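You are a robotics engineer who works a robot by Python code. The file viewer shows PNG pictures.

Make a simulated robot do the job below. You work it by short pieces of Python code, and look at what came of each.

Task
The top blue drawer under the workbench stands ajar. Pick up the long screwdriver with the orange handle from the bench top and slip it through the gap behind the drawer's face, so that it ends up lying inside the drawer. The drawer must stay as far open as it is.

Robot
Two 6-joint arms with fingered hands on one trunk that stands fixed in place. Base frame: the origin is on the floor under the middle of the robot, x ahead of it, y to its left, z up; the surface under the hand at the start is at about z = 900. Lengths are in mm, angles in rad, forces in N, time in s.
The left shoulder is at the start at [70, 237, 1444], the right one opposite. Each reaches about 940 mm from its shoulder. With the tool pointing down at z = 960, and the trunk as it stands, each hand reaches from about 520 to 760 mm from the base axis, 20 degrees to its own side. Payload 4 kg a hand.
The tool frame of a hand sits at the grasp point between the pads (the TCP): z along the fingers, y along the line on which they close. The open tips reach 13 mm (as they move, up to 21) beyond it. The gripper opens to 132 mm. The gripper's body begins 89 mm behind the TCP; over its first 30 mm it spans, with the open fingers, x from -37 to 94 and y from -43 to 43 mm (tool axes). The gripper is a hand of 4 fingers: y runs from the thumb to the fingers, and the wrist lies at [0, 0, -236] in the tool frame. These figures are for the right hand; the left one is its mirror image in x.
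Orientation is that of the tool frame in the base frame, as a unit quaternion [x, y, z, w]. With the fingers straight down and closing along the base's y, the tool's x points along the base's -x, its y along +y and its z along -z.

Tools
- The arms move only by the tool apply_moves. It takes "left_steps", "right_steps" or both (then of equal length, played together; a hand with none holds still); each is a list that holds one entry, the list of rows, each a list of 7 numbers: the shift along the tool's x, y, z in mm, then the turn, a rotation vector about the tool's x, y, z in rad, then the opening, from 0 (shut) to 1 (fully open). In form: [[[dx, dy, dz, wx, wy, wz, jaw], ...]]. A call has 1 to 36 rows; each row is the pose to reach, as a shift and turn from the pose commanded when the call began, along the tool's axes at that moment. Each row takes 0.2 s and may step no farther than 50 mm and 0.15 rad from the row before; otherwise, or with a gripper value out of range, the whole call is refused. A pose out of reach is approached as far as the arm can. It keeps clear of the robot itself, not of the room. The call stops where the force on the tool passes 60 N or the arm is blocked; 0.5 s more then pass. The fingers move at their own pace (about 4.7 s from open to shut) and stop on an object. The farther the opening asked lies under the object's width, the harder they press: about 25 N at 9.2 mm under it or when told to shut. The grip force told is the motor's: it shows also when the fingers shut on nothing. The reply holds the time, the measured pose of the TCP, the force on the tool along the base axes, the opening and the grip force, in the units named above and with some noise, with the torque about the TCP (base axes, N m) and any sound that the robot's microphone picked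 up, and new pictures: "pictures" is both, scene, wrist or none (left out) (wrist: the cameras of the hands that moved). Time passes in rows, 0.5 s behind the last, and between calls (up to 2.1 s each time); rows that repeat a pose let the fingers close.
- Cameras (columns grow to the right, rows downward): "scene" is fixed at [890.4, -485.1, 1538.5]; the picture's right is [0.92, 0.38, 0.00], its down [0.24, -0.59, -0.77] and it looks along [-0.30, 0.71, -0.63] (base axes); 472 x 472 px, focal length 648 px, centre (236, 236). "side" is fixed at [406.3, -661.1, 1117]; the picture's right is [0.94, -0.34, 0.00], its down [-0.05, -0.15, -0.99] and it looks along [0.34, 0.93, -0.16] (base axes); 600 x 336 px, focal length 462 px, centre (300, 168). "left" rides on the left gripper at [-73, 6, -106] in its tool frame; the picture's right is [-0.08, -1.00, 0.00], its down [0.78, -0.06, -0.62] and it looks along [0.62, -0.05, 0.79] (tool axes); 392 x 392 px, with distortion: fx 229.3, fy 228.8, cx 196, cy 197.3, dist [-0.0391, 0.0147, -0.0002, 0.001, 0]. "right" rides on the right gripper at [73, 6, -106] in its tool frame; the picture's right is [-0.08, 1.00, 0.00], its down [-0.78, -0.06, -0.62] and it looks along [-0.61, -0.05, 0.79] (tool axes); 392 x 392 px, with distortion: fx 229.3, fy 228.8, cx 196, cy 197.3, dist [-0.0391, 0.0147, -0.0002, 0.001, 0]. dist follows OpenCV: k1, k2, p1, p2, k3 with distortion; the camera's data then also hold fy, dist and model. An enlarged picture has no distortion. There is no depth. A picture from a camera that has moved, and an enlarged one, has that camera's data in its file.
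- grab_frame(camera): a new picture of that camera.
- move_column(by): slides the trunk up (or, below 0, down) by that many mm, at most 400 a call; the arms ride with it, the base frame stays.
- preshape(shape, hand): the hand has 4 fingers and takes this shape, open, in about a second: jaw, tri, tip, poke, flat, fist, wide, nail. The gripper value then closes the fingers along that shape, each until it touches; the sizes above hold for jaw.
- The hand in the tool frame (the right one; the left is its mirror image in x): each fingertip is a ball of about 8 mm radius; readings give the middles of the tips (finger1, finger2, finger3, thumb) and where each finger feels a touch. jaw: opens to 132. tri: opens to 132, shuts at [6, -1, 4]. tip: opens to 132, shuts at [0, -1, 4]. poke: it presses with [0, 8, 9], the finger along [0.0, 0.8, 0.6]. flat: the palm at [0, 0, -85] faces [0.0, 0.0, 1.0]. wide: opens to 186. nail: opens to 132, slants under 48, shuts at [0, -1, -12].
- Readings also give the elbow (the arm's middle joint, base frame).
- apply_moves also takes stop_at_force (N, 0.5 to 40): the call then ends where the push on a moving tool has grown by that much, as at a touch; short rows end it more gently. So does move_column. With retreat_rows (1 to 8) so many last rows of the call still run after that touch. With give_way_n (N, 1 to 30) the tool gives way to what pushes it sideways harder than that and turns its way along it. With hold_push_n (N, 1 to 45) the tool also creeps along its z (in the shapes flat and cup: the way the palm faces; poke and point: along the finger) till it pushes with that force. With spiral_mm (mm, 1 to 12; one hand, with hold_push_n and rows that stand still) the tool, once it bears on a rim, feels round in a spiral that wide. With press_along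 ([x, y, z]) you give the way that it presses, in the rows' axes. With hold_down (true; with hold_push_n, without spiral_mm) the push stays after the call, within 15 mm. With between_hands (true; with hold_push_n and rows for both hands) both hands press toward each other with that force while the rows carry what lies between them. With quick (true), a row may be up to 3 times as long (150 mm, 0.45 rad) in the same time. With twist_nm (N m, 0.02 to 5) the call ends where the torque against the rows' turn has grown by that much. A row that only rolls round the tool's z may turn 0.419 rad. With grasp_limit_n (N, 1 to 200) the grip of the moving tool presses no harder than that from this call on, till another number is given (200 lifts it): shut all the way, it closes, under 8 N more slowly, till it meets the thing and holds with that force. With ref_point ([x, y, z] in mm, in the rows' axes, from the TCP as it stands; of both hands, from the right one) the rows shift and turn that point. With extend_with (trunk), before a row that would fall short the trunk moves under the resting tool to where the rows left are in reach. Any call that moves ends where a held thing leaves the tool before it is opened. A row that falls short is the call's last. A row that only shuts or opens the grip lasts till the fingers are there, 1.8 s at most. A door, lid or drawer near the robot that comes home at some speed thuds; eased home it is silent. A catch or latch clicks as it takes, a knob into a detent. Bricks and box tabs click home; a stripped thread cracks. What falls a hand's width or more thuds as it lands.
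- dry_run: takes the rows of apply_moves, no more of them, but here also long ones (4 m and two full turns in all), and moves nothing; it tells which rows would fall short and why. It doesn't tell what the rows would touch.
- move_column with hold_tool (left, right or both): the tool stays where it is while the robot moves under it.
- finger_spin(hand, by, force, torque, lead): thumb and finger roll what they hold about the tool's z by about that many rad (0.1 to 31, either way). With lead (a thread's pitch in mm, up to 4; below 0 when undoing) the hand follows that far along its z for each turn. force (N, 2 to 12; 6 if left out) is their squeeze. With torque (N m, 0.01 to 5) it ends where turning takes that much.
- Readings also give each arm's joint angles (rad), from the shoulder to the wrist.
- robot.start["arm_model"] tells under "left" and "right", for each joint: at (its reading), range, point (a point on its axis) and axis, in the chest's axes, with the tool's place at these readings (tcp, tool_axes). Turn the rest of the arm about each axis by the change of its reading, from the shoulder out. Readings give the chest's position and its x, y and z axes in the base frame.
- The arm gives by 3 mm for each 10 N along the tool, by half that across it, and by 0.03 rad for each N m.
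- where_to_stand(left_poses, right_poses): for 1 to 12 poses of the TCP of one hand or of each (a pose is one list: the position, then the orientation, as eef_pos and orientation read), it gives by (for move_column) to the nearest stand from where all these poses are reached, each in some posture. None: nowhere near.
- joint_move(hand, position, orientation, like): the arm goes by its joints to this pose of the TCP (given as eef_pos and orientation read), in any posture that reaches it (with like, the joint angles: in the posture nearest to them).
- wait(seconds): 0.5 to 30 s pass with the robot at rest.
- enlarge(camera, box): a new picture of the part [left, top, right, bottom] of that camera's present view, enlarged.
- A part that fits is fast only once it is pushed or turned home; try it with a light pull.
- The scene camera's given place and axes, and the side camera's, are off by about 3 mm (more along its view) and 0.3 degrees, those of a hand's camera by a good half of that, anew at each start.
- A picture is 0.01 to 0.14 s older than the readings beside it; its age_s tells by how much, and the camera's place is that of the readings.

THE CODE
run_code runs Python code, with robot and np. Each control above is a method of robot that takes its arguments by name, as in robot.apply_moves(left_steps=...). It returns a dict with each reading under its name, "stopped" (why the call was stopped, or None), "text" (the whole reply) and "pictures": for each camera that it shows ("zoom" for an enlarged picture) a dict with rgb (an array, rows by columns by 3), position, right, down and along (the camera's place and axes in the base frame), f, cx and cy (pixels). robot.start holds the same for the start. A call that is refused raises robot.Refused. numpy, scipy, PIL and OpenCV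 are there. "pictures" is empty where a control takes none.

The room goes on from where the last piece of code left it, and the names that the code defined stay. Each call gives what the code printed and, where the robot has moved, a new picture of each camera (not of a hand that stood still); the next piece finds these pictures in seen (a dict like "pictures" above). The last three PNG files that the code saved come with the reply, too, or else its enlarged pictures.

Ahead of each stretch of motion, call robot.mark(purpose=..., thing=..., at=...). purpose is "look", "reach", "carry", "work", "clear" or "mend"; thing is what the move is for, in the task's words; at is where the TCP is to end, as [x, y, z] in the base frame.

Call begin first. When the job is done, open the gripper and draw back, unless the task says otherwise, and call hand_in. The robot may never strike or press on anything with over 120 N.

Request:
begin()

```text
The code runs in /workdir/runs/start0.
time_s: 0.0
left_eef_pos: [699.4, 237.0, 1074.3]
left_orientation: [0.0, 1.0, 0.0, 0.0]
left_wrist_force: [0.3, -0.2, -0.2]
left_ft_torque: [0.03, 0.0, 0.02]
left_width: 131.9
left_grasp_force: 0.1
left_shape: jaw
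left_fingertips: [[-23.2, 74.7, 5.0], [-0.9, 73.2, 4.8], [23.4, 73.4, 4.7], [0.7, -75.8, 3.9]]
left_joint angles: [0.869, 0.0, 0.0, 1.012, 0.0, -1.881, 1.571]
left_elbow: [365.8, 238.3, 1236.8]
right_eef_pos: [644.9, -168.3, 1073.4]
right_orientation: [0.0, 1.0, 0.0, 0.0]
right_wrist_force: [-0.2, -0.8, 0.2]
right_ft_torque: [0.01, 0.01, 0.0]
right_width: 131.9
right_grasp_force: 0.0
right_shape: jaw
right_fingertips: [[23.1, 75.0, 5.1], [0.2, 73.6, 4.3], [-23.3, 74.2, 5.5], [0.0, -75.0, 3.6]]
right_joint angles: [0.7, -0.143, 0.0, 1.307, -0.12, -2.011, -1.529]
right_elbow: [325.4, -186.5, 1190.7]
trunk travel left (down, up): [-927.0, 13.0]
chest position: [0.9, -0.3, 1443.4]
chest axes: [[1.0, 0.0, -0.0004], [0.0, 1.0, 0.0], [0.0004, 0.0, 1.0]]
at 0 s; pictures: scene, right, left, side
```

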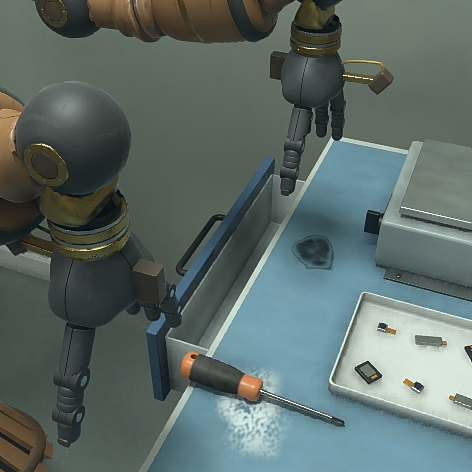

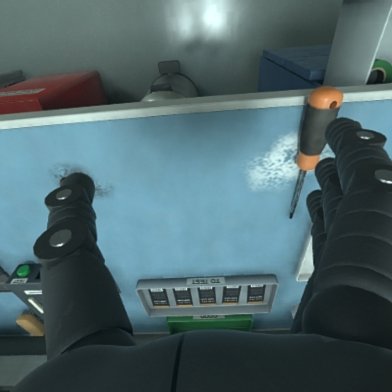

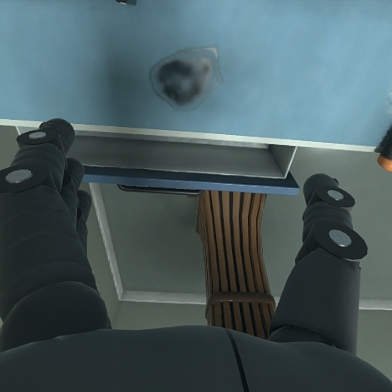

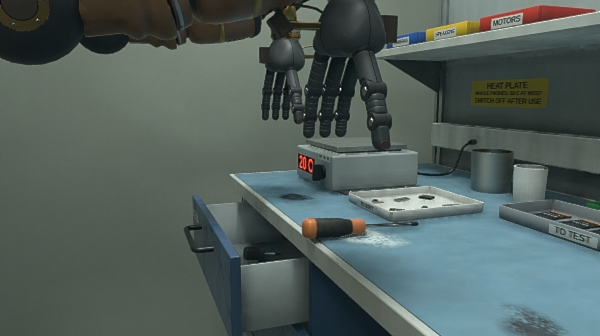

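```python
import numpy as np, cv2
from PIL import Image
S=robot.start
print(S.keys())
for k,p in S['pictures'].items():
    print(k,{a:b for a,b in p.items() if a!='rgb'})
print(S['arm_model'])
z1=robot.enlarge(camera='scene',box=[130,280,370,472])
z2=robot.enlarge(camera='scene',box=[130,130,370,370])
z3=robot.enlarge(camera='side',box=[170,160,440,336])
for z in (z1,z2,z3):
    print({a:b for a,b in z['pictures']['zoom'].items() if a!='rgb'}, z['pictures']['zoom']['rgb'].shape)
```

```text
dict_keys(['stopped', 'text', 'time_s', 'left_eef_pos', 'left_orientation', 'left_wrist_force', 'left_ft_torque', 'left_width', 'left_grasp_force', 'left_shape', 'left_fingertips', 'left_joint angles', 'left_elbow', 'right_eef_pos', 'right_orientation', 'right_wrist_force', 'right_ft_torque', 'right_width', 'right_grasp_force', 'right_shape', 'right_fingertips', 'right_joint angles', 'right_elbow', 'trunk travel left (down, up)', 'chest position', 'chest axes', 'pictures', 'arm_model'])
scene {'position': array([ 890.4, -485.1, 1538.5]), 'right': array([0.9243, 0.3817, 0.    ]), 'down': array([ 0.242 , -0.5859, -0.7734]), 'along': array([-0.2952,  0.7149, -0.6339]), 'f': 648.4, 'cx': 236.0, 'cy': 236.0, 'age_s': 0.027}
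right {'position': array([ 571.4, -162.8, 1180.5]), 'right': array([7.72e-02, 9.97e-01, 7.00e-04]), 'down': array([ 0.7849, -0.0612,  0.6166]), 'along': array([ 0.6149, -0.0471, -0.7873]), 'f': 229.3, 'cx': 196.0, 'cy': 197.3, 'fy': 228.8, 'dist': array([-0.0391,  0.0147, -0.0002,  0.001 ,  0.    ]), 'model': 'radial', 'age_s': 0.032}
left {'position': array([ 773.4,  242.9, 1180.1]), 'right': array([ 7.910e-02, -9.969e-01,  2.000e-04]), 'down': array([-0.7848, -0.0621,  0.6167]), 'along': array([-0.6147, -0.0489, -0.7873]), 'f': 229.3, 'cx': 196.0, 'cy': 197.3, 'fy': 228.8, 'dist': array([-0.0391,  0.0147, -0.0002,  0.001 ,  0.    ]), 'model': 'radial', 'age_s': 0.032}
side {'position': array([ 406.3, -661.1, 1117. ]), 'right': array([ 0.9403, -0.3403,  0.    ]), 'down': array([-0.0533, -0.1474, -0.9876]), 'along': array([ 0.3361,  0.9287, -0.1567]), 'f': 461.6, 'cx': 300.0, 'cy': 168.0, 'age_s': 0.048}
{'left': {'at': [0.86917, 0.00017, 0.0, 1.01194, 0.0, -1.88112, 1.57115], 'range': [[-1.15192, 2.96706], [-0.40143, 2.56563], [0.0, 0.0], [0.03491, 2.51327], [-2.86234, 2.86234], [-2.00713, 2.00713], [-3.00197, 3.00197]], 'point': [[69.4, 163.7, 0.3], [69.4, 236.7, 0.3], [151.6, 236.7, -69.1], [363.4, 236.7, -207.0], [477.1, 236.7, -203.4], [698.3, 236.7, -132.4], [698.3, 236.8, -187.4]], 'axis': [[0.0, -1.0, 0.0], [0.6451, 0.0, 0.7641], [0.0, 0.0, 0.0], [0.0001, -1.0, -0.0001], [-0.9521, -0.0001, -0.3057], [0.0001, -1.0, -0.0001], [-0.0003, -0.0001, 1.0]], 'slides': [False, False, False, False, False, False, False], 'tcp': [698.3, 236.8, -368.7], 'tool_axes': [[-1.0, -0.0004, -0.0003], [-0.0004, 1.0, 0.0001], [0.0003, 0.0001, -1.0]]}, 'right': {'at': [0.70023, -0.14347, 0.0, 1.30795, -0.12113, -2.00992, -1.52961], 'range': [[-1.15192, 2.96706], [-0.40143, 2.56563], [0.0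, 0.0], [0.03491, 2.51327], [-2.86234, 2.86234], [-2.00713, 2.00713], [-3.00197, 3.00197]], 'point': [[69.4, -163.8, 0.3], [69.4, -236.8, 0.3], [138.0, -221.4, -81.1], [322.0, -185.5, -250.7], [433.9, -177.1, -232.2], [643.9, -168.5, -133.3], [643.9, -168.5, -188.3]], 'axis': [[0.0, -1.0, 0.0], [-0.7644, 0.0, -0.6447], [0.0, 0.0, 0.0], [0.0922, -0.9897, -0.1094], [0.904, 0.0372, 0.4259], [0.0411, -0.9992, 0.0], [0.0008, 0.0, -1.0]], 'slides': [False, False, False, False, False, False, False], 'tcp': [644.1, -168.5, -369.7], 'tool_axes': [[-1.0, 0.0, -0.0008], [0.0, 1.0, 0.0], [0.0008, 0.0, -1.0]]}}
{'position': array([ 890.4, -485.1, 1538.5]), 'right': array([0.9243, 0.3817, 0.    ]), 'down': array([ 0.242 , -0.5859, -0.7734]), 'along': array([-0.2952,  0.7149, -0.6339]), 'f': 1275.2, 'cx': 208.5, 'cy': 7.9, 'age_s': 0.027} (472, 472, 3)
{'position': array([ 890.4, -485.1, 1538.5]), 'right': array([0.9243, 0.3817, 0.    ]), 'down': array([ 0.242 , -0.5859, -0.7734]), 'along': array([-0.2952,  0.7149, -0.6339]), 'f': 1275.2, 'cx': 208.5, 'cy': 208.5, 'age_s': 0.027} (472, 472, 3)
{'position': array([ 406.3, -661.1, 1117. ]), 'right': array([ 0.9403, -0.3403,  0.    ]), 'down': array([-0.0533, -0.1474, -0.9876]), 'along': array([ 0.3361,  0.9287, -0.1567]), 'f': 881.2, 'cx': 290.5, 'cy': 15.3, 'age_s': 0.048} (336, 600, 3)
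at 0 s; pictures: 002_zoom.png, 003_zoom.png, 004_zoom.png
```

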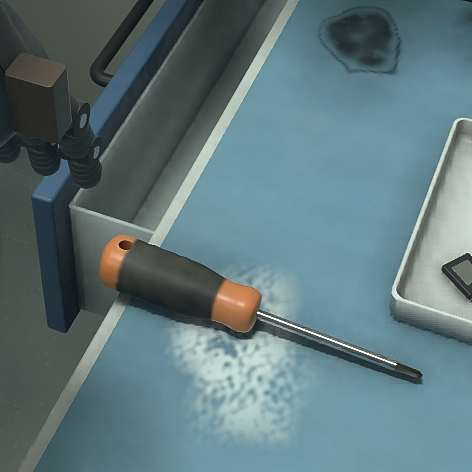

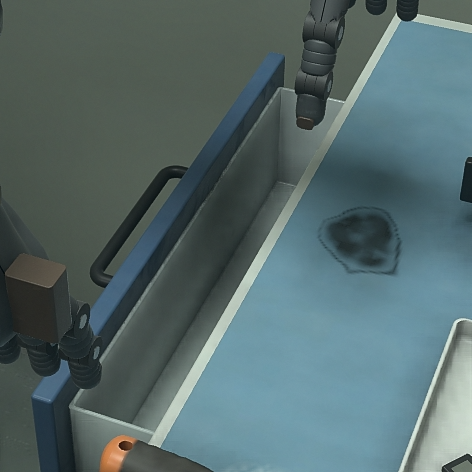

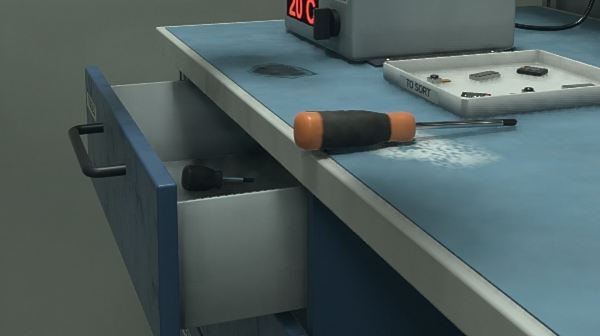

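```python
def ray(p,u,v):
    if 'dist' in p and p.get('dist') is not None:
        K=np.array([[p['f'],0,p['cx']],[0,p['fy'],p['cy']],[0,0,1]])
        x,y=cv2.undistortPoints(np.array([[[u,v]]],float),K,np.array(p['dist']))[0,0]
    else:
        x=(u-p['cx'])/p['f'];y=(v-p['cy'])/p.get('fy',p['f'])
    d=p['along']+x*p['right']+y*p['down']
    return np.array(p['position'],float),d/np.linalg.norm(d)
def onz(p,u,v,z):
    o,d=ray(p,u,v);return o+d*(z-o[2])/d[2]
def tri(*rs):
    A=np.zeros((3,3));b=np.zeros(3)
    for o,d in rs:
        M=np.eye(3)-np.outer(d,d);A+=M;b+=M@o
    x=np.linalg.solve(A,b)
    return x.round(1),[round(float(np.linalg.norm(np.cross(x-o,d))),1) for o,d in rs]
def proj(p,X):
    v=np.array(X,float)-p['position']
    c=np.array([v@p['right'],v@p['down'],v@p['along']])
    if p.get('dist') is not None:
        K=np.array([[p['f'],0,p['cx']],[0,p['fy'],p['cy']],[0,0,1]])
        return cv2.projectPoints(c[None],np.zeros(3),np.zeros(3),K,np.array(p['dist']))[0][0,0]
    return np.array([p['cx']+p['f']*c[0]/c[2],p['cy']+p['f']*c[1]/c[2]])
def zoom(cam,box):
    return robot.enlarge(camera=cam,box=box)['pictures']['zoom']
a1=zoom('scene',[135,305,235,405])
a2=zoom('scene',[250,125,350,225])
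a3=zoom('side',[180,165,330,249])
```

```text
at 0 s; pictures: 005_zoom.png, 006_zoom.png, 007_zoom.png
```

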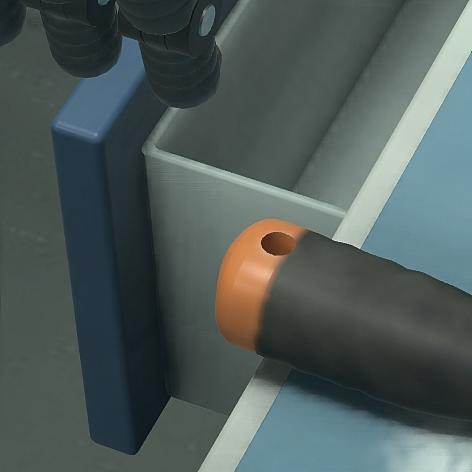

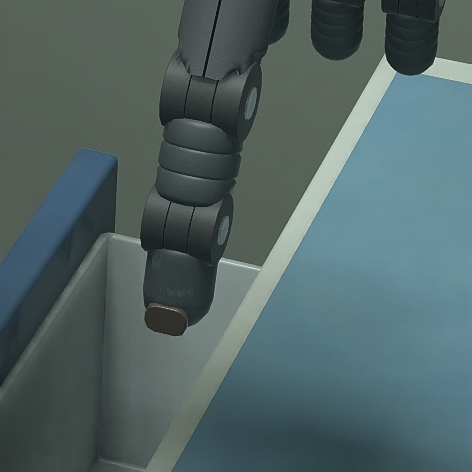

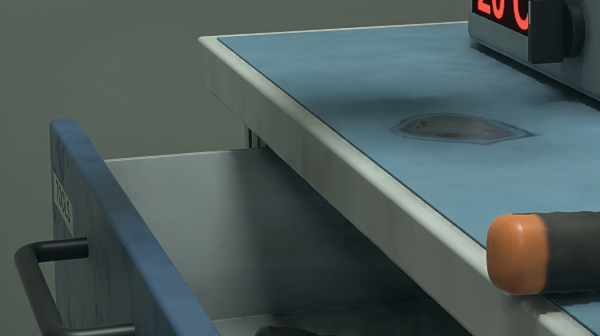

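```python
b1=zoom('side',[200,235,380,336])
b2=zoom('left',[190,100,320,230])
b3=zoom('left',[10,60,210,260])
```

```text
at 0 s; pictures: 008_zoom.png, 009_zoom.png, 010_zoom.png
```

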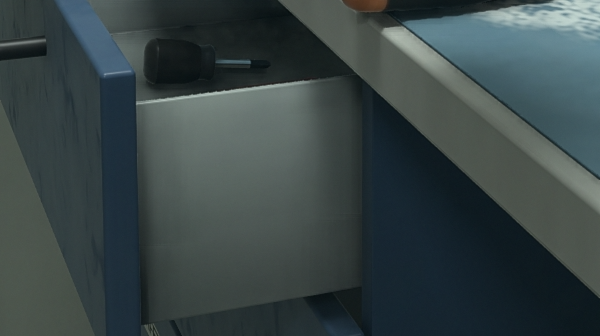

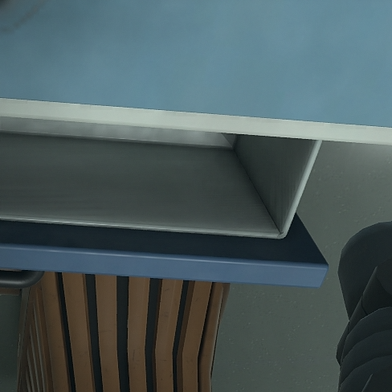

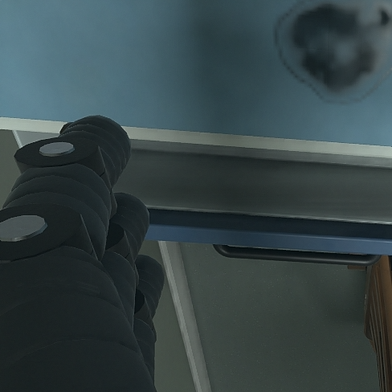

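```python
c1=zoom('side',[290,190,430,268])
c2=zoom('right',[240,75,390,225])
c3=zoom('scene',[170,300,350,472])
```

```text
at 0 s; pictures: 011_zoom.png, 012_zoom.png, 013_zoom.png
```

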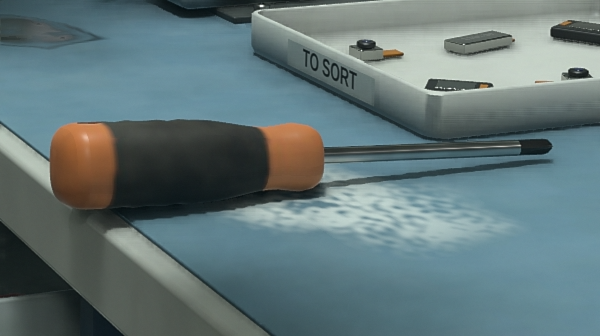

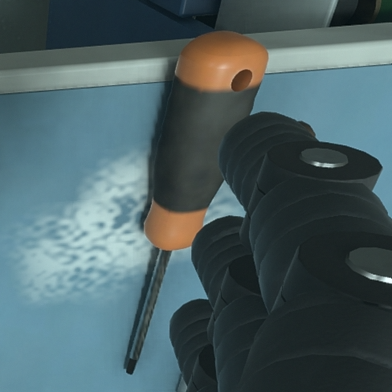

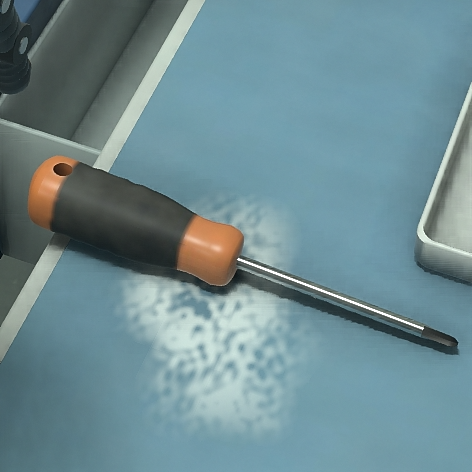

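```python
P=S['pictures']
print('tip',tri(ray(c1,551,146),ray(c2,129,374),ray(c3,458,346)))
print('shaft root',tri(ray(c1,324,156),ray(c3,238,262)))
print('hole',tri(ray(c2,242,79),ray(c3,63,169),ray(c1,90,122)))
print('butt',tri(ray(c1,52,166),ray(c3,32,187),ray(c2,226,38)))
print('ring1',tri(ray(c1,110,165),ray(c3,63,196),ray(c2,218,80)))
print('ring2',tri(ray(c1,264,158),ray(c3,186,243),ray(c2,180,204)))
print('face near top, front',tri(ray(a1,53,126),ray(b1,101,75),ray(b2,322,287)))
print('face near top, back',tri(ray(a1,102,136),ray(b1,134,72),ray(b2,327,264)))
print('face far top, front',tri(ray(a2,80,149),ray(a3,51,121)))
print('face far top, back',tri(ray(a2,117,155),ray(a3,76,119)))
print('box near corner',tri(ray(a1,146,150),ray(b2,284,236)))
print('bench corner',tri(ray(a2,386,52),ray(a3,199,38)))
print('mat corner',tri(ray(a2,400,70),ray(a3,217,38)))
print('box near bottom',tri(ray(a1,170,397),ray(b1,141,324)))
for z in (900,):
    print('edge scene', [onz(p,u,v,z).round(1) for p,u,v in [(a2,386,52),(a2,146,470),(a1,465,0),(a1,198,470),(c3,0,325)]])
    print('mat edge scene', [onz(p,u,v,z).round(1) for p,u,v in [(a2,390,85),(a2,173,470),(a1,472,48),(a1,232,470),(c3,0,362)]])
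    print('edge left', [onz(p,u,v,z).round(1) for p,u,v in [(b2,0,116),(b2,392,146),(b3,0,128),(b3,392,159)]])
    print('mat edge left', [onz(p,u,v,z).round(1) for p,u,v in [(b2,0,98),(b2,392,129),(b3,0,117),(b3,392,147)]])
    print('mat edge side', [onz(p,u,v,z).round(1) for p,u,v in [(a3,217,38),(a3,486,248),(b1,403,22),(b1,600,180)]])
    print('mat edge right', [onz(p,u,v,z).round(1) for p,u,v in [(c2,0,95),(c2,392,62),(P['right'],0,129)]])
```

```text
tip (array([840.1, -32.5, 906.7]), [1.8, 4.3, 3.7])
shaft root (array([738.5, -39.5, 915.5]), [1.8, 1.8])
hole (array([650.7, -29.2, 933.6]), [4.2, 3.6, 2.1])
butt (array([636.5, -33.2, 920. ]), [1.0, 4.4, 4.9])
ring1 (array([654.3, -33.6, 920.1]), [4.6, 5.1, 5.9])
ring2 (array([714.8, -33.8, 916.1]), [3.9, 4.5, 5.5])
face near top, front (array([540. ,  40.5, 858.3]), [2.9, 2.4, 2.2])
face near top, back (array([555.9,  42.8, 857.4]), [3.4, 2.7, 2.4])
face far top, front (array([540.6, 520.3, 863.8]), [1.4, 1.4])
face far top, back (array([556.4, 521.3, 863.9]), [1.7, 1.7])
box near corner (array([555.7,  62.1, 829.5]), [1.3, 1.3])
bench corner (array([649.1, 579.4, 901.6]), [1.3, 1.3])
mat corner (array([658.7, 565.2, 903.3]), [1.2, 1.2])
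box near bottom (array([560.6,  52.1, 722.8]), [0.6, 0.6])
edge scene [array([647.3, 583.9, 900. ]), array([648.1, 288.7, 900. ]), array([647. ,  95.3, 900. ]), array([648.4, -81.5, 900. ]), array([648. , -98.7, 900. ])]
mat edge scene [array([655.8, 559.7, 900. ]), array([656.5, 292.1, 900. ]), array([656.3,  78.4, 900. ]), array([656.3, -78.2, 900. ]), array([ 656.6, -115.6,  900. ])]
edge left [array([651.6, 241.2, 900. ]), array([651.3,  65.8, 900. ]), array([652.1, 470.9, 900. ]), array([651. , 214.6, 900. ])]
mat edge left [array([659.7, 241.7, 900. ]), array([659.2,  69.1, 900. ]), array([659.5, 467.8, 900. ]), array([659.5, 215.6, 900. ])]
mat edge side [array([662.5, 579.2, 900. ]), array([661.2,  35.9, 900. ]), array([662. , -46.6, 900. ]), array([ 659.6, -227.5,  900. ])]
mat edge right [array([ 661.2, -116.8,  900. ]), array([660.2,  60.3, 900. ]), array([ 659.6, -422.1,  900. ])]
at 0 s; pictures: none, as the robot has not moved
```

```python
for z in (735,742,750): print('stubby',onz(b1,150,62,z).round(),onz(b1,215,62,z).round(),onz(b1,270,64,z).round())
def onx(p,u,v,x):
    o,d=ray(p,u,v);return o+d*(x-o[0])/d[0]
def ony(p,u,v,y):
    o,d=ray(p,u,v);return o+d*(y-o[1])/d[1]
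print('far inner floor corner',onx(a2,98,459,560).round(),'top',onx(a2,108,239,560).round())
print('near inner floor corner (left cam)',onx(b2,233,149,561).round(), onx(b2,281,231,561).round())
print('far floor side',ony(a3,215,320,500).round(),ony(a3,400,305,500).round(),'far top',ony(a3,105,160,500).round(),ony(a3,265,148,500).round())
d1=zoom('side',[230,0,480,160])
d2=zoom('scene',[230,20,410,200])
d3=zoom('scene',[0,230,230,460])
```

```text
stubby [647. 397. 735.] [691. 381. 735.] [728. 363. 735.]
stubby [642. 378. 742.] [686. 362. 742.] [722. 345. 742.]
stubby [637. 356. 750.] [680. 340. 750.] [715. 323. 750.]
far inner floor corner [560. 500. 725.] top [560. 501. 838.]
near inner floor corner (left cam) [561.  67. 719.] [561.  66. 830.]
far floor side [641. 500. 725.] [768. 500. 721.] far top [572. 500. 839.] [676. 500. 839.]
at 0 s; pictures: 014_zoom.png, 015_zoom.png, 016_zoom.png
```

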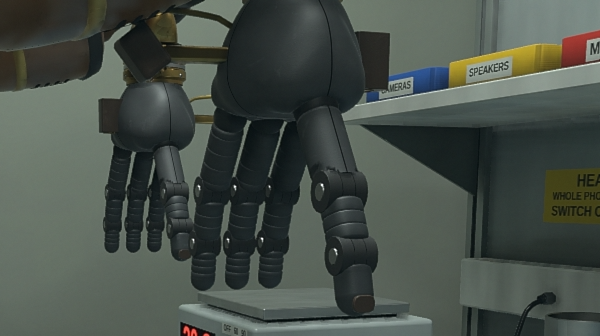

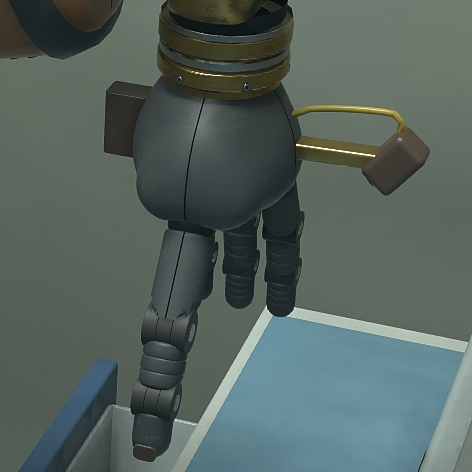

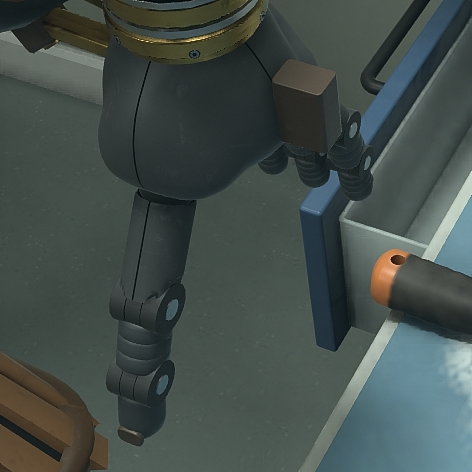

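```python
TR=np.array([644.9,-168.3,1073.4]);TL=np.array([699.4,237,1074.3])
print('R thumb pip',(onx(d3,173,309,TR[0]+11)-TR).round(),'dip',(onx(d3,163,382,TR[0]+10)-TR).round(),'tip',(onx(d3,141,422,TR[0])-TR).round(),'base',(onx(d3,165,190,TR[0])-TR).round())
print('R f3 pip',(onx(d3,354,124,TR[0]+23+10)-TR).round(),'dip',(onx(d3,367,161,TR[0]+23+9)-TR).round(),'tip',(onx(d3,357,186,TR[0]+23)-TR).round())
print('L thumb pip',(onx(d2,193,331,TL[0]+11)-TL).round(),'dip',(onx(d2,177,402,TL[0]+10)-TL).round(),'tip',(onx(d2,151,441,TL[0])-TL).round())
for nm,r1,r2 in [('pip',(d3,146,303),(d1,339,190)),('dip',(d3,139,376),(d1,351,256)),('tip',(d3,141,422),(d1,354,297)),('base',(d3,165,190),(d1,317,105)),('f3pip',(d3,340,121),(d1,282,193)),('f3dip',(d3,355,159),(d1,273,245)),('f3tip',(d3,357,186),(d1,270,276))]:
    x,e=tri(ray(*r1),ray(*r2));print(nm,(x-TR).round(1),e)
L=P['left'];Rr=P['right']
print('Lcam thumb pip',(onx(L,340,238,TL[0]+11)-TL).round(),'dip',(onx(L,335,195,TL[0]+10)-TL).round(),'f pip',(onx(L,19,176,TL[0]+33)-TL).round(),'dip',(onx(L,37,135,TL[0]+32)-TL).round())
print('Rcam thumb pip',(onx(Rr,60,238,TR[0]-11)-TR).round(),'dip',(onx(Rr,64,194,TR[0]-10)-TR).round(),'f pip',(onx(Rr,386,176,TR[0]-33)-TR).round(),'dip',(onx(Rr,369,135,TR[0]-32)-TR).round())
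```

```text
R thumb pip [ 11. -63.  52.] dip [ 10. -77.  22.] tip [  0. -84.  -1.] base [  0. -41.  92.]
R f3 pip [33. 49. 59.] dip [32. 59. 25.] tip [23. 64.  1.]
L thumb pip [ 11. -75.  56.] dip [ 10. -89.  26.] tip [  0. -93.   4.]
pip [ -2.1 -62.6  48.2] [0.3, 0.3]
dip [ -2.4 -75.7  16.8] [0.8, 0.8]
tip [ -2.1 -81.8  -3.6] [0.8, 0.8]
base [ -1.9 -39.   90.3] [0.9, 0.9]
f3pip [22.5 55.9 48.3] [1.6, 1.6]
f3dip [22.3 65.9 15.5] [0.8, 0.8]
f3tip [21.2 67.1 -4.3] [0.6, 0.6]
Lcam thumb pip [ 11. -56.  45.] dip [ 10. -70.  15.] f pip [33. 56. 48.] dip [32. 68. 17.]
Rcam thumb pip [-11. -52.  48.] dip [-10. -66.  17.] f pip [-33.  59.  51.] dip [-32.  72.  20.]
at 0 s; pictures: none, as the robot has not moved
```

```python
e1=zoom('side',[250,0,410,90])
e2=zoom('side',[215,180,335,247])
e3=zoom('side',[250,250,403,336])
for n,z in (('e2',e2),('e3',e3)):
    im=(255*(z['rgb']/255.)**0.55).astype(np.uint8)
    Image.fromarray(im).resize((1200,672),Image.LANCZOS).save(n+'.png')
Image.fromarray((255*(e1['rgb']/255.)**0.6).astype(np.uint8)).resize((1200,672),Image.LANCZOS).save('e1.png')
```

```text
at 0 s; pictures: e2.png, e3.png, e1.png
```

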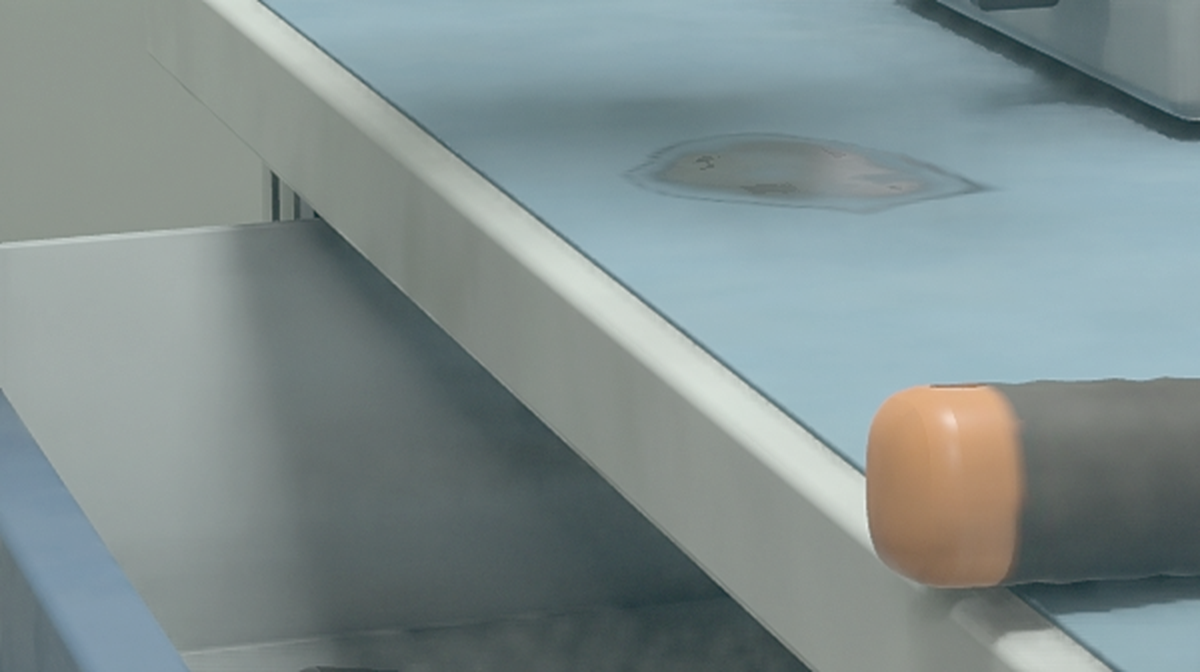

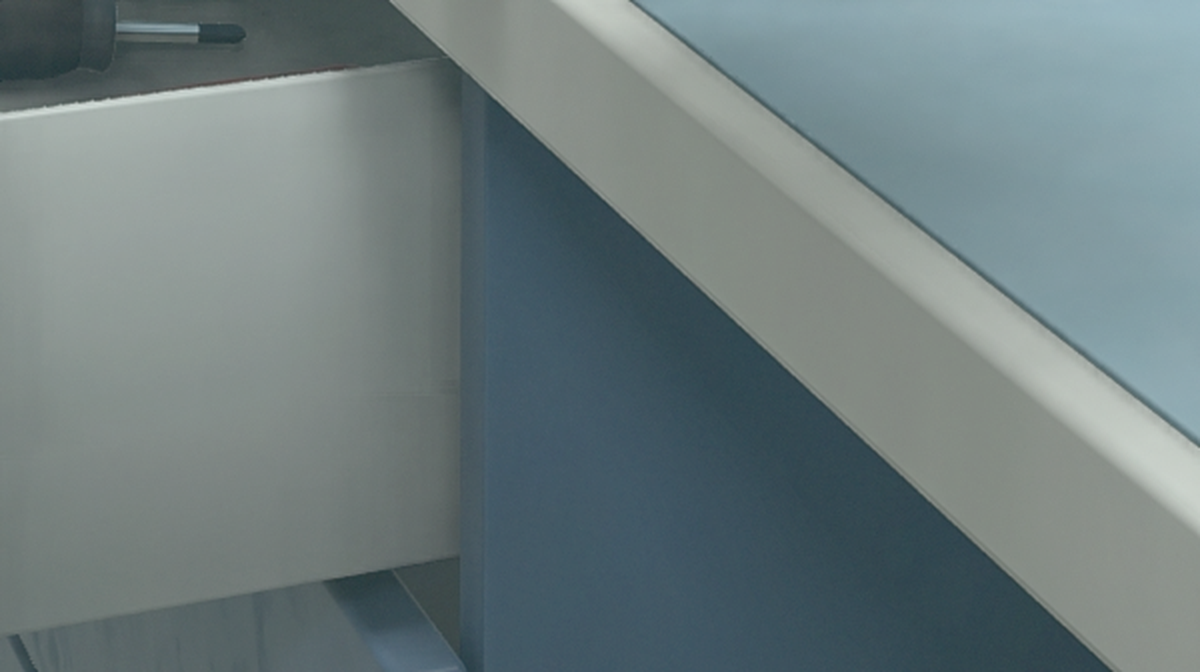

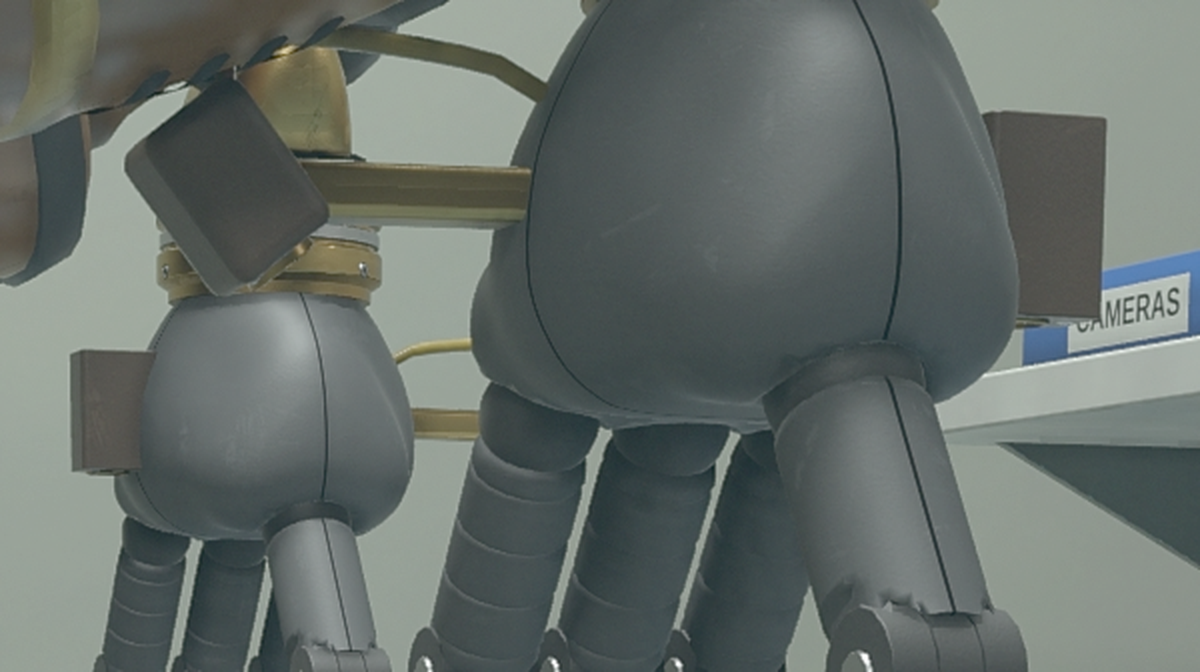

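```python
from scipy.spatial.transform import Rotation as Rot, Slerp
from scipy.optimize import least_squares
def h(u,v): return (u/2,v/2)
print('cabinet front',ony(e3,*h(461,300),58).round(),ony(e3,*h(486,300),43).round())
print('bench underside',onx(e3,*h(800,380),651).round(),onx(e2,*h(600,470),651).round())
for nm,uv in [('cam low',(235,292)),('cam in',(329,215)),('cam out',(130,160)),('cam top',(232,78)),('brk low',(400,224))]:
    print(nm,(ony(e1,*h(*uv),TR[1]-7)-TR).round())
print('box',(tri(ray(e1,*h(1106,118)),ray(d3,318,98))[0]-TR),(tri(ray(e1,*h(1101,318)),ray(d3,322,151))[0]-TR))
print('box L',(tri(ray(e1,*h(82,351)),ray(d2,106,91))[0]-TL),(tri(ray(e1,*h(84,471)),ray(d2,105,150))[0]-TL))
cams=['scene','side','left','right']
def adj(p,x):
    q=dict(p);R=Rot.from_rotvec(x[3:6]).as_matrix()
    q['position']=p['position']+x[:3]
    for k in('right','down','along'):q[k]=R@p[k]
    return q
ties={'tip':[(1,c1,551,146),(3,c2,129,374),(0,c3,458,346)],
'hole':[(3,c2,242,79),(0,c3,63,169),(1,e2,*h(957,386))],
'fnf':[(0,a1,53,126),(1,b1,101,75),(2,b2,322,287)],
'fnb':[(0,a1,102,136),(1,b1,134,72),(2,b2,327,264)],
'fff':[(0,a2,80,149),(1,a3,51,121)],
'ffb':[(0,a2,117,155),(1,a3,76,119)],
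'box':[(0,a1,146,150),(2,b2,284,236)],
'bc':[(0,a2,386,52),(1,a3,199,38)],
'bb':[(0,a1,170,397),(1,b1,141,324)],
'root':[(1,c1,324,156),(0,c3,238,262)],
'Rth':[(0,d3,141,418),(1,d1,354,294),(3,P['right'],77,189)],
'Rf3':[(0,d3,357,184),(1,d1,270,275)],
'Lth':[(0,d2,151,438),(1,d1,182,251),(2,P['left'],321,191)],
'Lf1':[(0,d2,280,302),(1,d1,153,245),(2,P['left'],58,134)],
'Lf2':[(0,d2,239,293),(1,d1,133,245)],
'Rf1':[(1,d1,203,278),(3,P['right'],343,134)],
}
known={'Rth':TR+[0,-75.6,-4],'Rf3':TR+[23,74,-5],'Rf1':TR+[-23,74,-5],'Lth':TL+[0,-75.6,-4],'Lf1':TL+[23,74,-5],'Lf2':TL+[0,74,-5]}
names=list(ties)
X0=np.array([tri(*[ray(p,u,v) for c,p,u,v in ties[n]])[0] for n in names])
matpts=[(0,a2,390,85),(0,a2,173,470),(0,a1,472,48),(0,a1,232,470),(2,b2,0,98),(2,b2,392,129),(2,b3,0,117),(1,a3,217,38),(1,a3,486,248),(1,b1,600,180),(3,c2,0,95),(3,c2,392,62),(3,P['right'],0,129)]
def res(x):
    C=x[:24].reshape(4,6);X=x[24:-2].reshape(-1,3);mx,mz=x[-2:];r=[]
    for i in range(4):
        s=1 if i<2 else .6
        r+=list(C[i,:3]/(3*s))+list(C[i,3:]/(0.005*s))
    for n,xx in zip(names,X):
        for c,p,u,v in ties[n]:
            o,d=ray(adj(p,C[c]),u,v);r+=list(np.cross(xx-o,d)/1.2)
        if n in known:r+=list((xx-known[n])/2.0)
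    for c,p,u,v in matpts:
        o,d=ray(adj(p,C[c]),u,v);nn=np.cross(d,[0,1,0]);nn/=np.linalg.norm(nn)
        r.append((np.array([mx,0,mz])-o)@nn/0.8)
    g=dict(zip(names,X))
    r+=[(g['fnf'][2]-g['fff'][2]),(g['fnb'][2]-g['ffb'][2])]
    return np.array(r)
sol=least_squares(res,np.r_[np.zeros(24),X0.ravel(),659,902],x_scale='jac',loss='soft_l1')
C=sol.x[:24].reshape(4,6);print(C.round(4),sol.x[-2:],np.abs(sol.fun).max())
for n,xx in zip(names,sol.x[24:-2].reshape(-1,3)):print(n,xx.round(1),(xx-known[n]).round(1) if n in known else '')
for nm,obs in [('butt',[(1,c1,52,166),(0,c3,32,187),(3,c2,226,38)]),('mid',[(1,c1,180,163),(0,c3,122,221),(3,c2,198,138)]),('collar',[(1,c1,298,157),(0,c3,220,256),(3,c2,174,224)])]:
    print(nm,tri(*[ray(adj(p,C[c]),u,v) for c,p,u,v in obs]))
```

```text
cabinet front [683.  58. 780.] [683.  43. 786.]
bench underside [ 651. -175.  867.] [651. 155. 868.]
cam low [-84.  -7. 102.]
cam in [-70.  -7. 114.]
cam out [-100.   -7.  120.]
cam top [-85.  -7. 132.]
brk low [-59.  -7. 113.]
box [ 54.5 -12.1 133.6] [ 54.  -11.7 104.5]
box L [-54.9 -14.8 134.4] [-54.6 -13.7 104.4]
[[ 2.0121e+00  3.5311e+00 -1.4710e-01  1.1000e-03 -1.3000e-03 -1.7000e-03]
 [ 3.2610e-01  3.7070e-01 -1.4810e-01 -7.0000e-04 -5.0000e-04  2.4000e-03]
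 [ 5.1940e-01  2.4120e-01  5.7840e-01  1.0000e-04 -3.0000e-04  1.0000e-04]
 [-5.8260e-01 -2.9253e+00 -2.7150e-01 -1.2000e-03  3.0000e-04  5.0000e-04]] [659.74554492 899.32342855] 1.625166623072648
tip [842.  -30.7 905.4] 
hole [651.7 -26.3 931. ] 
fnf [541.5  43.2 858.5] 
fnb [557.4  45.4 857.9] 
fff [540.9 535.5 858.6] 
ffb [556.7 537.4 858.2] 
box [560.1  64.4 833.6] 
bc [650.4 594.8 897.1] 
bb [561.7  61.5 716.9] 
root [741.  -32.5 912.7] 
Rth [ 645.1 -243.8 1069.8] [0.2 0.1 0.4]
Rf3 [ 668.1  -94.5 1068.5] [ 0.2 -0.2  0.1]
Lth [ 699.1  161.5 1070.5] [-0.3  0.1  0.2]
Lf1 [ 721.5  311.1 1068.7] [-0.9  0.1 -0.6]
Lf2 [ 698.7  311.  1069.3] [-0.7 -0.  -0. ]
Rf1 [ 622.5  -94.  1068. ] [ 0.6  0.3 -0.4]
butt (array([637.6, -30.8, 917.9]), [1.1, 0.7, 1.0])
mid (array([683.6, -30.8, 914.4]), [1.7, 0.6, 1.5])
collar (array([731.1, -29.9, 911.3]), [1.8, 0.4, 1.7])
at 0 s; pictures: none, as the robot has not moved
```

```python
def ori(phi,roll=0,yaw=0):
    # phi: fingers lean forward; roll: wrist toward +y; yaw about z (0: tool x forward)
    R=Rot.from_matrix(np.diag([1.,-1,-1]))
    return Rot.from_euler('z',yaw,degrees=True)*Rot.from_euler('x',-roll,degrees=True)*Rot.from_euler('y',-phi,degrees=True)*R
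cmd=[np.array([699.2,236.9,1074.5]),Rot.from_quat([0,1,0,0])]
def rows_for(poses,c=None):
    p0,R0=c or cmd;rows=[];lp,lR=p0,R0;mx=[0,0]
    for p,R,j in poses:
        rows.append([*map(float,R0.inv().apply(p-p0)),*map(float,(R0.inv()*R).as_rotvec()),float(j)])
        mx=[max(mx[0],np.linalg.norm(p-lp)),max(mx[1],(lR.inv()*R).magnitude())];lp,lR=p,R
    print('max step',np.round(mx,3),'rows',len(rows))
    return rows
def show(r):
    for k in ('stopped','time_s','left_eef_pos','left_orientation','left_wrist_force','left_ft_torque','left_width','left_grasp_force','left_fingertips','left_joint angles','right_eef_pos','chest position'):print(k,r.get(k))
    for k in r:
        if k not in S: print(k,r[k])
def go(poses,**kw):
    r=robot.apply_moves(left_steps=[rows_for(poses)],**kw)
    if r['stopped'] is None: cmd[:]=[np.array(poses[-1][0]),poses[-1][1]]
    else: cmd[:]=[np.array(r['left_eef_pos']),Rot.from_quat(r['left_orientation'])]
    show(r);print('err',(np.array(r['left_eef_pos'])-poses[-1][0]).round(1),(Rot.from_quat(r['left_orientation'])*poses[-1][1].inv()).as_rotvec().round(3))
    return r
def trap(n,a=0.18):
    t=(np.arange(n)+.5)/n;v=np.minimum(1,np.minimum(t,1-t)/a);return np.cumsum(v)/v.sum()
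G=np.array([673,-31,916.5]);Rg=ori(21,7)
zt=Rg.apply([0,0,1]);Tg=G-11*zt;Tpre=Tg-55*zt+[0,4,0]
print(Tg,Tpre)
p0=cmd[0];p1=p0+[-15,-110,-5];p2=Tpre-55*zt+[0,45,0]
path=[]
for s in trap(27):
    p=(1-s)**3*p0+3*s*(1-s)**2*p1+3*s*s*(1-s)*p2+s**3*Tpre
    R=Rot.from_euler('x',-7*s,degrees=True)*Rot.from_euler('y',-21*s,degrees=True)*Rot.from_euler('z',-177*s,degrees=True)*cmd[1]
    path.append((p,R,max(0.46,1-0.54*s/0.8)))
rows=rows_for(path)
print(np.round(rows[-3:],3))
print(robot.dry_run(left_steps=[rows])['text'])
print(robot.where_to_stand(left_poses=[[*Tg,*Rg.as_quat()],[500,170,950,*ori(-5).as_quat()],[560,170,900,*ori(-12).as_quat()],[610,170,790,*ori(8).as_quat()]])['text'])
```

```text
[669.05795256 -29.74847683 926.69283826] [649.34771533 -19.49086098 977.65702953]
max step [14.757  0.14 ] rows 27
[[ 5.08750e+01 -2.53488e+02  9.40120e+01 -5.28000e-01 -2.07000e-01
   2.95800e+00  4.60000e-01]
 [ 5.01220e+01 -2.55674e+02  9.61330e+01 -5.47000e-01 -2.01000e-01
   2.99800e+00  4.60000e-01]
 [ 4.98520e+01 -2.56391e+02  9.68430e+01 -5.53000e-01 -1.99000e-01
   3.01100e+00  4.60000e-01]]
left hand would fall short: row 13, 14, 15, 16, 17, 18, 19, 20, 21, 22, 23, 24, 25, 26, 27 (row 13: the arm would meet the robot's body; short by 10.0 mm and 0.105 rad; no clear posture reaches the last pose from here; it does with the tool turned by [-0.367, 0.332, -0.175] rad about the base axes; with extend_with the robot looks for a place from which the rows are in reach)
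left fingertips at the last pose, as now bent (base frame): [[633.0, -96.0, 976.0], [654.0, -93.0, 984.0], [676.0, -91.0, 992.0], [647.0, 55.0, 964.0]]
by: None
at 0 s; pictures: scene, side
```

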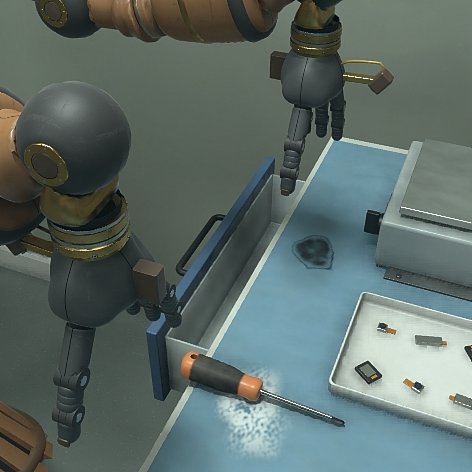

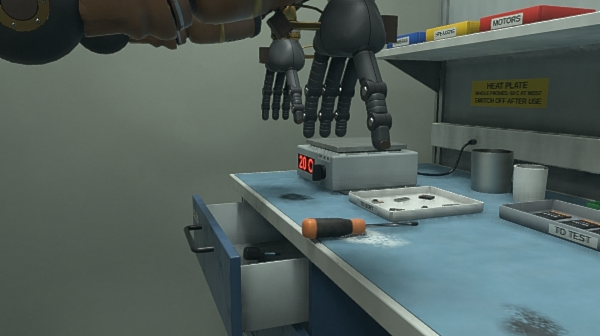

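```python
AM=S['arm_model']
def fk(hand,q,cz=1443.4,full=False):
    m=AM[hand];R=np.eye(3);t=np.zeros(3);pts=[]
    for i in range(7):
        a=np.array(m['axis'][i]);pt=np.array(m['point'][i]);pts.append(R@pt+t+[0.9,0,cz])
        if i==2:continue
        Ri=Rot.from_rotvec(a/np.linalg.norm(a)*(q[i]-m['at'][i])).as_matrix()
        t=R@(pt-Ri@pt)+t;R=R@Ri
    p=R@np.array(m['tcp'])+t+[0.9,0,cz];Rt=Rot.from_matrix(R@np.array(m['tool_axes']).T)
    return (p,Rt,pts) if full else (p,Rt)
def ik(hand,p,R,q0=None,cz=1443.4):
    m=AM[hand];q0=np.array(m['at'] if q0 is None else q0);idx=[0,1,3,4,5,6]
    def f(x):
        q=np.zeros(7);q[idx]=x;a,b=fk(hand,q,cz);return np.r_[a-p,200*(b*R.inv()).as_rotvec()]
    s=least_squares(f,q0[idx]);q=np.zeros(7);q[idx]=s.x;return q,np.linalg.norm(s.fun)
q=None
for i,(p,R,j) in enumerate(path):
    q,e=ik('left',p,R,q)
    if i%2==0:print(i+1,p.round(),q.round(2),round(e,1),fk('left',q,full=True)[2][3].round())
Z=Rot.from_euler('z',180,degrees=True)
def wts(hand,ps):
    return robot.where_to_stand(**{hand+'_poses':[[*map(float,p),*map(float,R.as_quat())] for p,R in ps]})['by']
for nm,p,R in [('grasp',Tg,ori(21,0)),('grasp roll',Tg,ori(21,15)),('grasp roll25',Tg,ori(21,25)),('a',[500,160,950],ori(-5)),('b',[560,160,900],ori(-12)),('c',[610,160,790],ori(8)),('a2',[500,160,950],ori(-5,-20)),('b2',[560,160,900],ori(-12,-20)),('c2',[610,160,790],ori(8,-20))]:
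    print(nm,'L',wts('left',[(p,R)]),wts('left',[(p,R*Z)]),'R',wts('right',[(p,R*Z)]))
```

```text
1 [ 699.  235. 1074.] [ 0.87 -0.    0.    1.02 -0.   -1.88  1.56] 0.0 [ 364.  236. 1236.]
3 [ 697.  223. 1074.] [ 0.85 -0.02  0.    1.05 -0.01 -1.88  1.46] 0.0 [ 360.  229. 1230.]
5 [ 693.  199. 1071.] [ 0.81 -0.06  0.    1.11 -0.03 -1.88  1.25] 0.0 [ 351.  214. 1220.]
7 [ 686.  171. 1067.] [ 0.76 -0.12  0.    1.18 -0.07 -1.86  0.99] 0.0 [ 339.  195. 1208.]
9 [ 678.  144. 1061.] [ 0.71 -0.17  0.    1.24 -0.11 -1.84  0.73] 0.0 [ 325.  176. 1197.]
11 [ 671.  118. 1054.] [ 0.66 -0.23  0.    1.29 -0.15 -1.81  0.46] 0.0 [ 310.  157. 1188.]
13 [ 663.   93. 1046.] [ 0.61 -0.28  0.    1.32 -0.2  -1.77  0.19] 0.0 [ 294.  138. 1180.]
15 [ 656.   69. 1036.] [ 0.57 -0.33  0.    1.35 -0.25 -1.72 -0.09] 0.0 [ 279.  119. 1175.]
17 [ 651.   47. 1025.] [ 0.52 -0.38  0.    1.37 -0.29 -1.65 -0.36] 0.0 [ 263.  103. 1171.]
19 [ 647.   27. 1014.] [ 0.48 -0.42  0.    1.37 -0.33 -1.58 -0.63] 0.0 [ 250.   89. 1169.]
21 [ 645.    9. 1001.] [ 0.45 -0.46  0.    1.35 -0.36 -1.51 -0.9 ] 0.0 [ 239.   78. 1168.]
23 [646.  -7. 989.] [ 0.43 -0.48  0.    1.32 -0.38 -1.43 -1.15] 0.0 [ 231.   71. 1168.]
25 [648. -17. 980.] [ 0.42 -0.49  0.    1.29 -0.38 -1.37 -1.31] 0.0 [ 228.   68. 1168.]
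27 [649. -19. 978.] [ 0.42 -0.49  0.    1.28 -0.39 -1.36 -1.36] 0.0 [ 228.   67. 1168.]
grasp L None None R None
grasp roll L None None R None
grasp roll25 L None None R None
a L None None R None
b L 0.0 0.0 R None
c L -200.0 -200.0 R None
a2 L None None R None
b2 L None None R None
c2 L None None R None
at 0 s; pictures: scene, side
```

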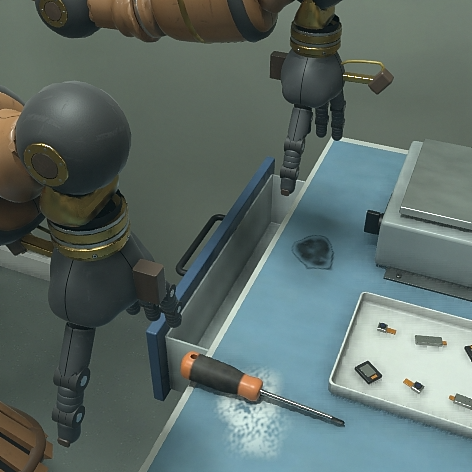

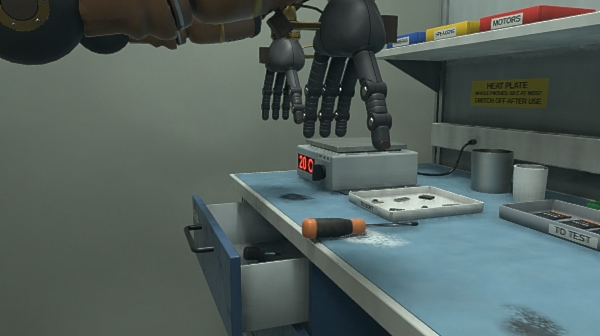

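```python
import re,time
cmdR=[np.array([644.9,-168.4,1073.5]),Rot.from_quat([0,1,0,0])]
def rows_q(poses,c):
    p0,R0=c
    return [[*map(float,R0.inv().apply(np.array(p)-p0)),*map(float,(R0.inv()*R).as_rotvec()),float(j)] for p,R,j in poses]
def dry(hand,poses):
    r=robot.dry_run(**{hand+'_steps':[rows_q(poses,cmd if hand=='left' else cmdR)]});return r
for nm,p,R in [('a',[500,160,950],ori(-5)),('b',[560,160,900],ori(-12)),('c',[610,160,790],ori(8)),('g25',Tg,ori(21,25))]:
    q,e=ik('left',np.array(p),R,[.6,-.1,0,1.2,0,-1.5,-1.5]);print(nm,q.round(2),round(e,1))
t0=time.time()
for q1,q4 in [(0.3,1.3),(0.5,1.1),(0.7,0.9),(0.9,0.8),(1.1,0.7),(1.3,0.6)]:
    q2s=np.linspace(0,-0.40,21)
    poses=[(*fk('left',[q1,q2,0,q4,0.6,-1.4,1.571]),1) for q2 in q2s]
    r=dry('left',poses)
    m=re.search(r'\(row (\d+): ([^;]*)',r['text'])
    print(q1,q4,(round(q2s[int(m.group(1))-1],2),m.group(2)) if m else r['text'][:100])
print(time.time()-t0,[k for k in r if k not in S])
```

```text
a [ 0.24 -0.21  0.    1.63 -0.22 -1.97 -1.59] 0.0
b [ 0.5  -0.14  0.    1.11 -0.11 -1.82 -1.51] 0.0
c [ 0.46 -0.13  0.    0.86 -0.13 -1.18 -1.48] 0.0
g25 [ 0.45 -0.33  0.    1.11  0.09 -1.16 -1.42] 0.0
0.3 1.3 (np.float64(-0.18), "the arm would meet the robot's body")
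0.5 1.1 (np.float64(-0.24), "the arm would meet the robot's body")
0.7 0.9 (np.float64(-0.3), "the arm would meet the robot's body")
0.9 0.8 (np.float64(-0.34), "the arm would meet the robot's body")
1.1 0.7 (np.float64(-0.4), "the arm would meet the robot's body")
1.3 0.6 every row is in reach
left fingertips at the last pose, as now bent (base frame): [[803.0, -157.0, 1
2.6227729320526123 ['every row is in reach', 'left fingertips at the last pose, as now bent (base frame)']
at 0 s; pictures: scene, side
```

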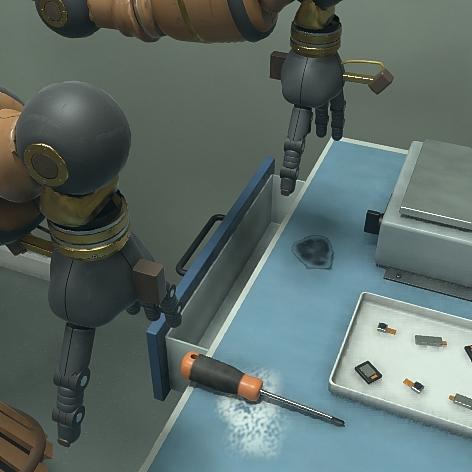

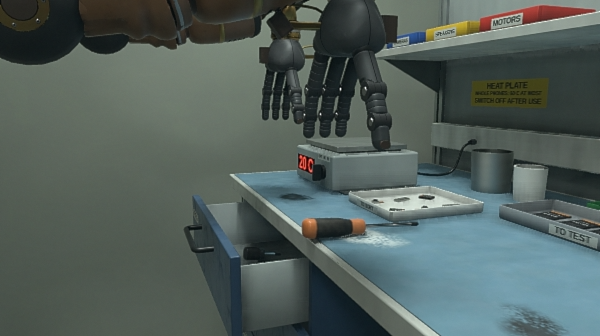

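```python
def marg(q): return min(q[1]+0.085+0.275*q[0],q[1]+0.401)
for drop in (0,100,150,200,250,300,350):
    out=[]
    for phi in (0,10,15,21,28):
        for roll in range(0,45,1):
            R=ori(phi,roll);T=G-11*R.apply([0,0,1])
            q,e=ik('left',T,R,[.8,-.3,0,1.1,0,-1.5,-1.5],cz=1443.4-drop)
            if marg(q)>0.003 and e<1: out.append((phi,roll,float(q[0].round(2)),float(q[5].round(2))));break
    print(drop,out)
```

```text
0 [(0, 9, 1.04, -1.19), (10, 30, 0.61, -1.27), (15, 36, 0.52, -1.2), (21, 43, 0.44, -1.09)]
100 [(0, 22, 0.8, -1.64), (10, 36, 0.6, -1.51), (15, 42, 0.51, -1.42)]
150 [(0, 23, 0.82, -1.75), (10, 37, 0.62, -1.62), (15, 43, 0.54, -1.52)]
200 [(0, 23, 0.86, -1.86), (10, 37, 0.67, -1.72), (15, 43, 0.58, -1.62)]
250 [(0, 21, 0.93, -1.95), (10, 36, 0.74, -1.82), (15, 43, 0.64, -1.71)]
300 [(0, 17, 1.03, -2.04), (10, 33, 0.83, -1.92), (15, 40, 0.73, -1.83)]
350 [(0, 11, 1.16, -2.12), (10, 29, 0.94, -2.02), (15, 37, 0.84, -1.93)]
at 0 s; pictures: none, as the robot has not moved
```

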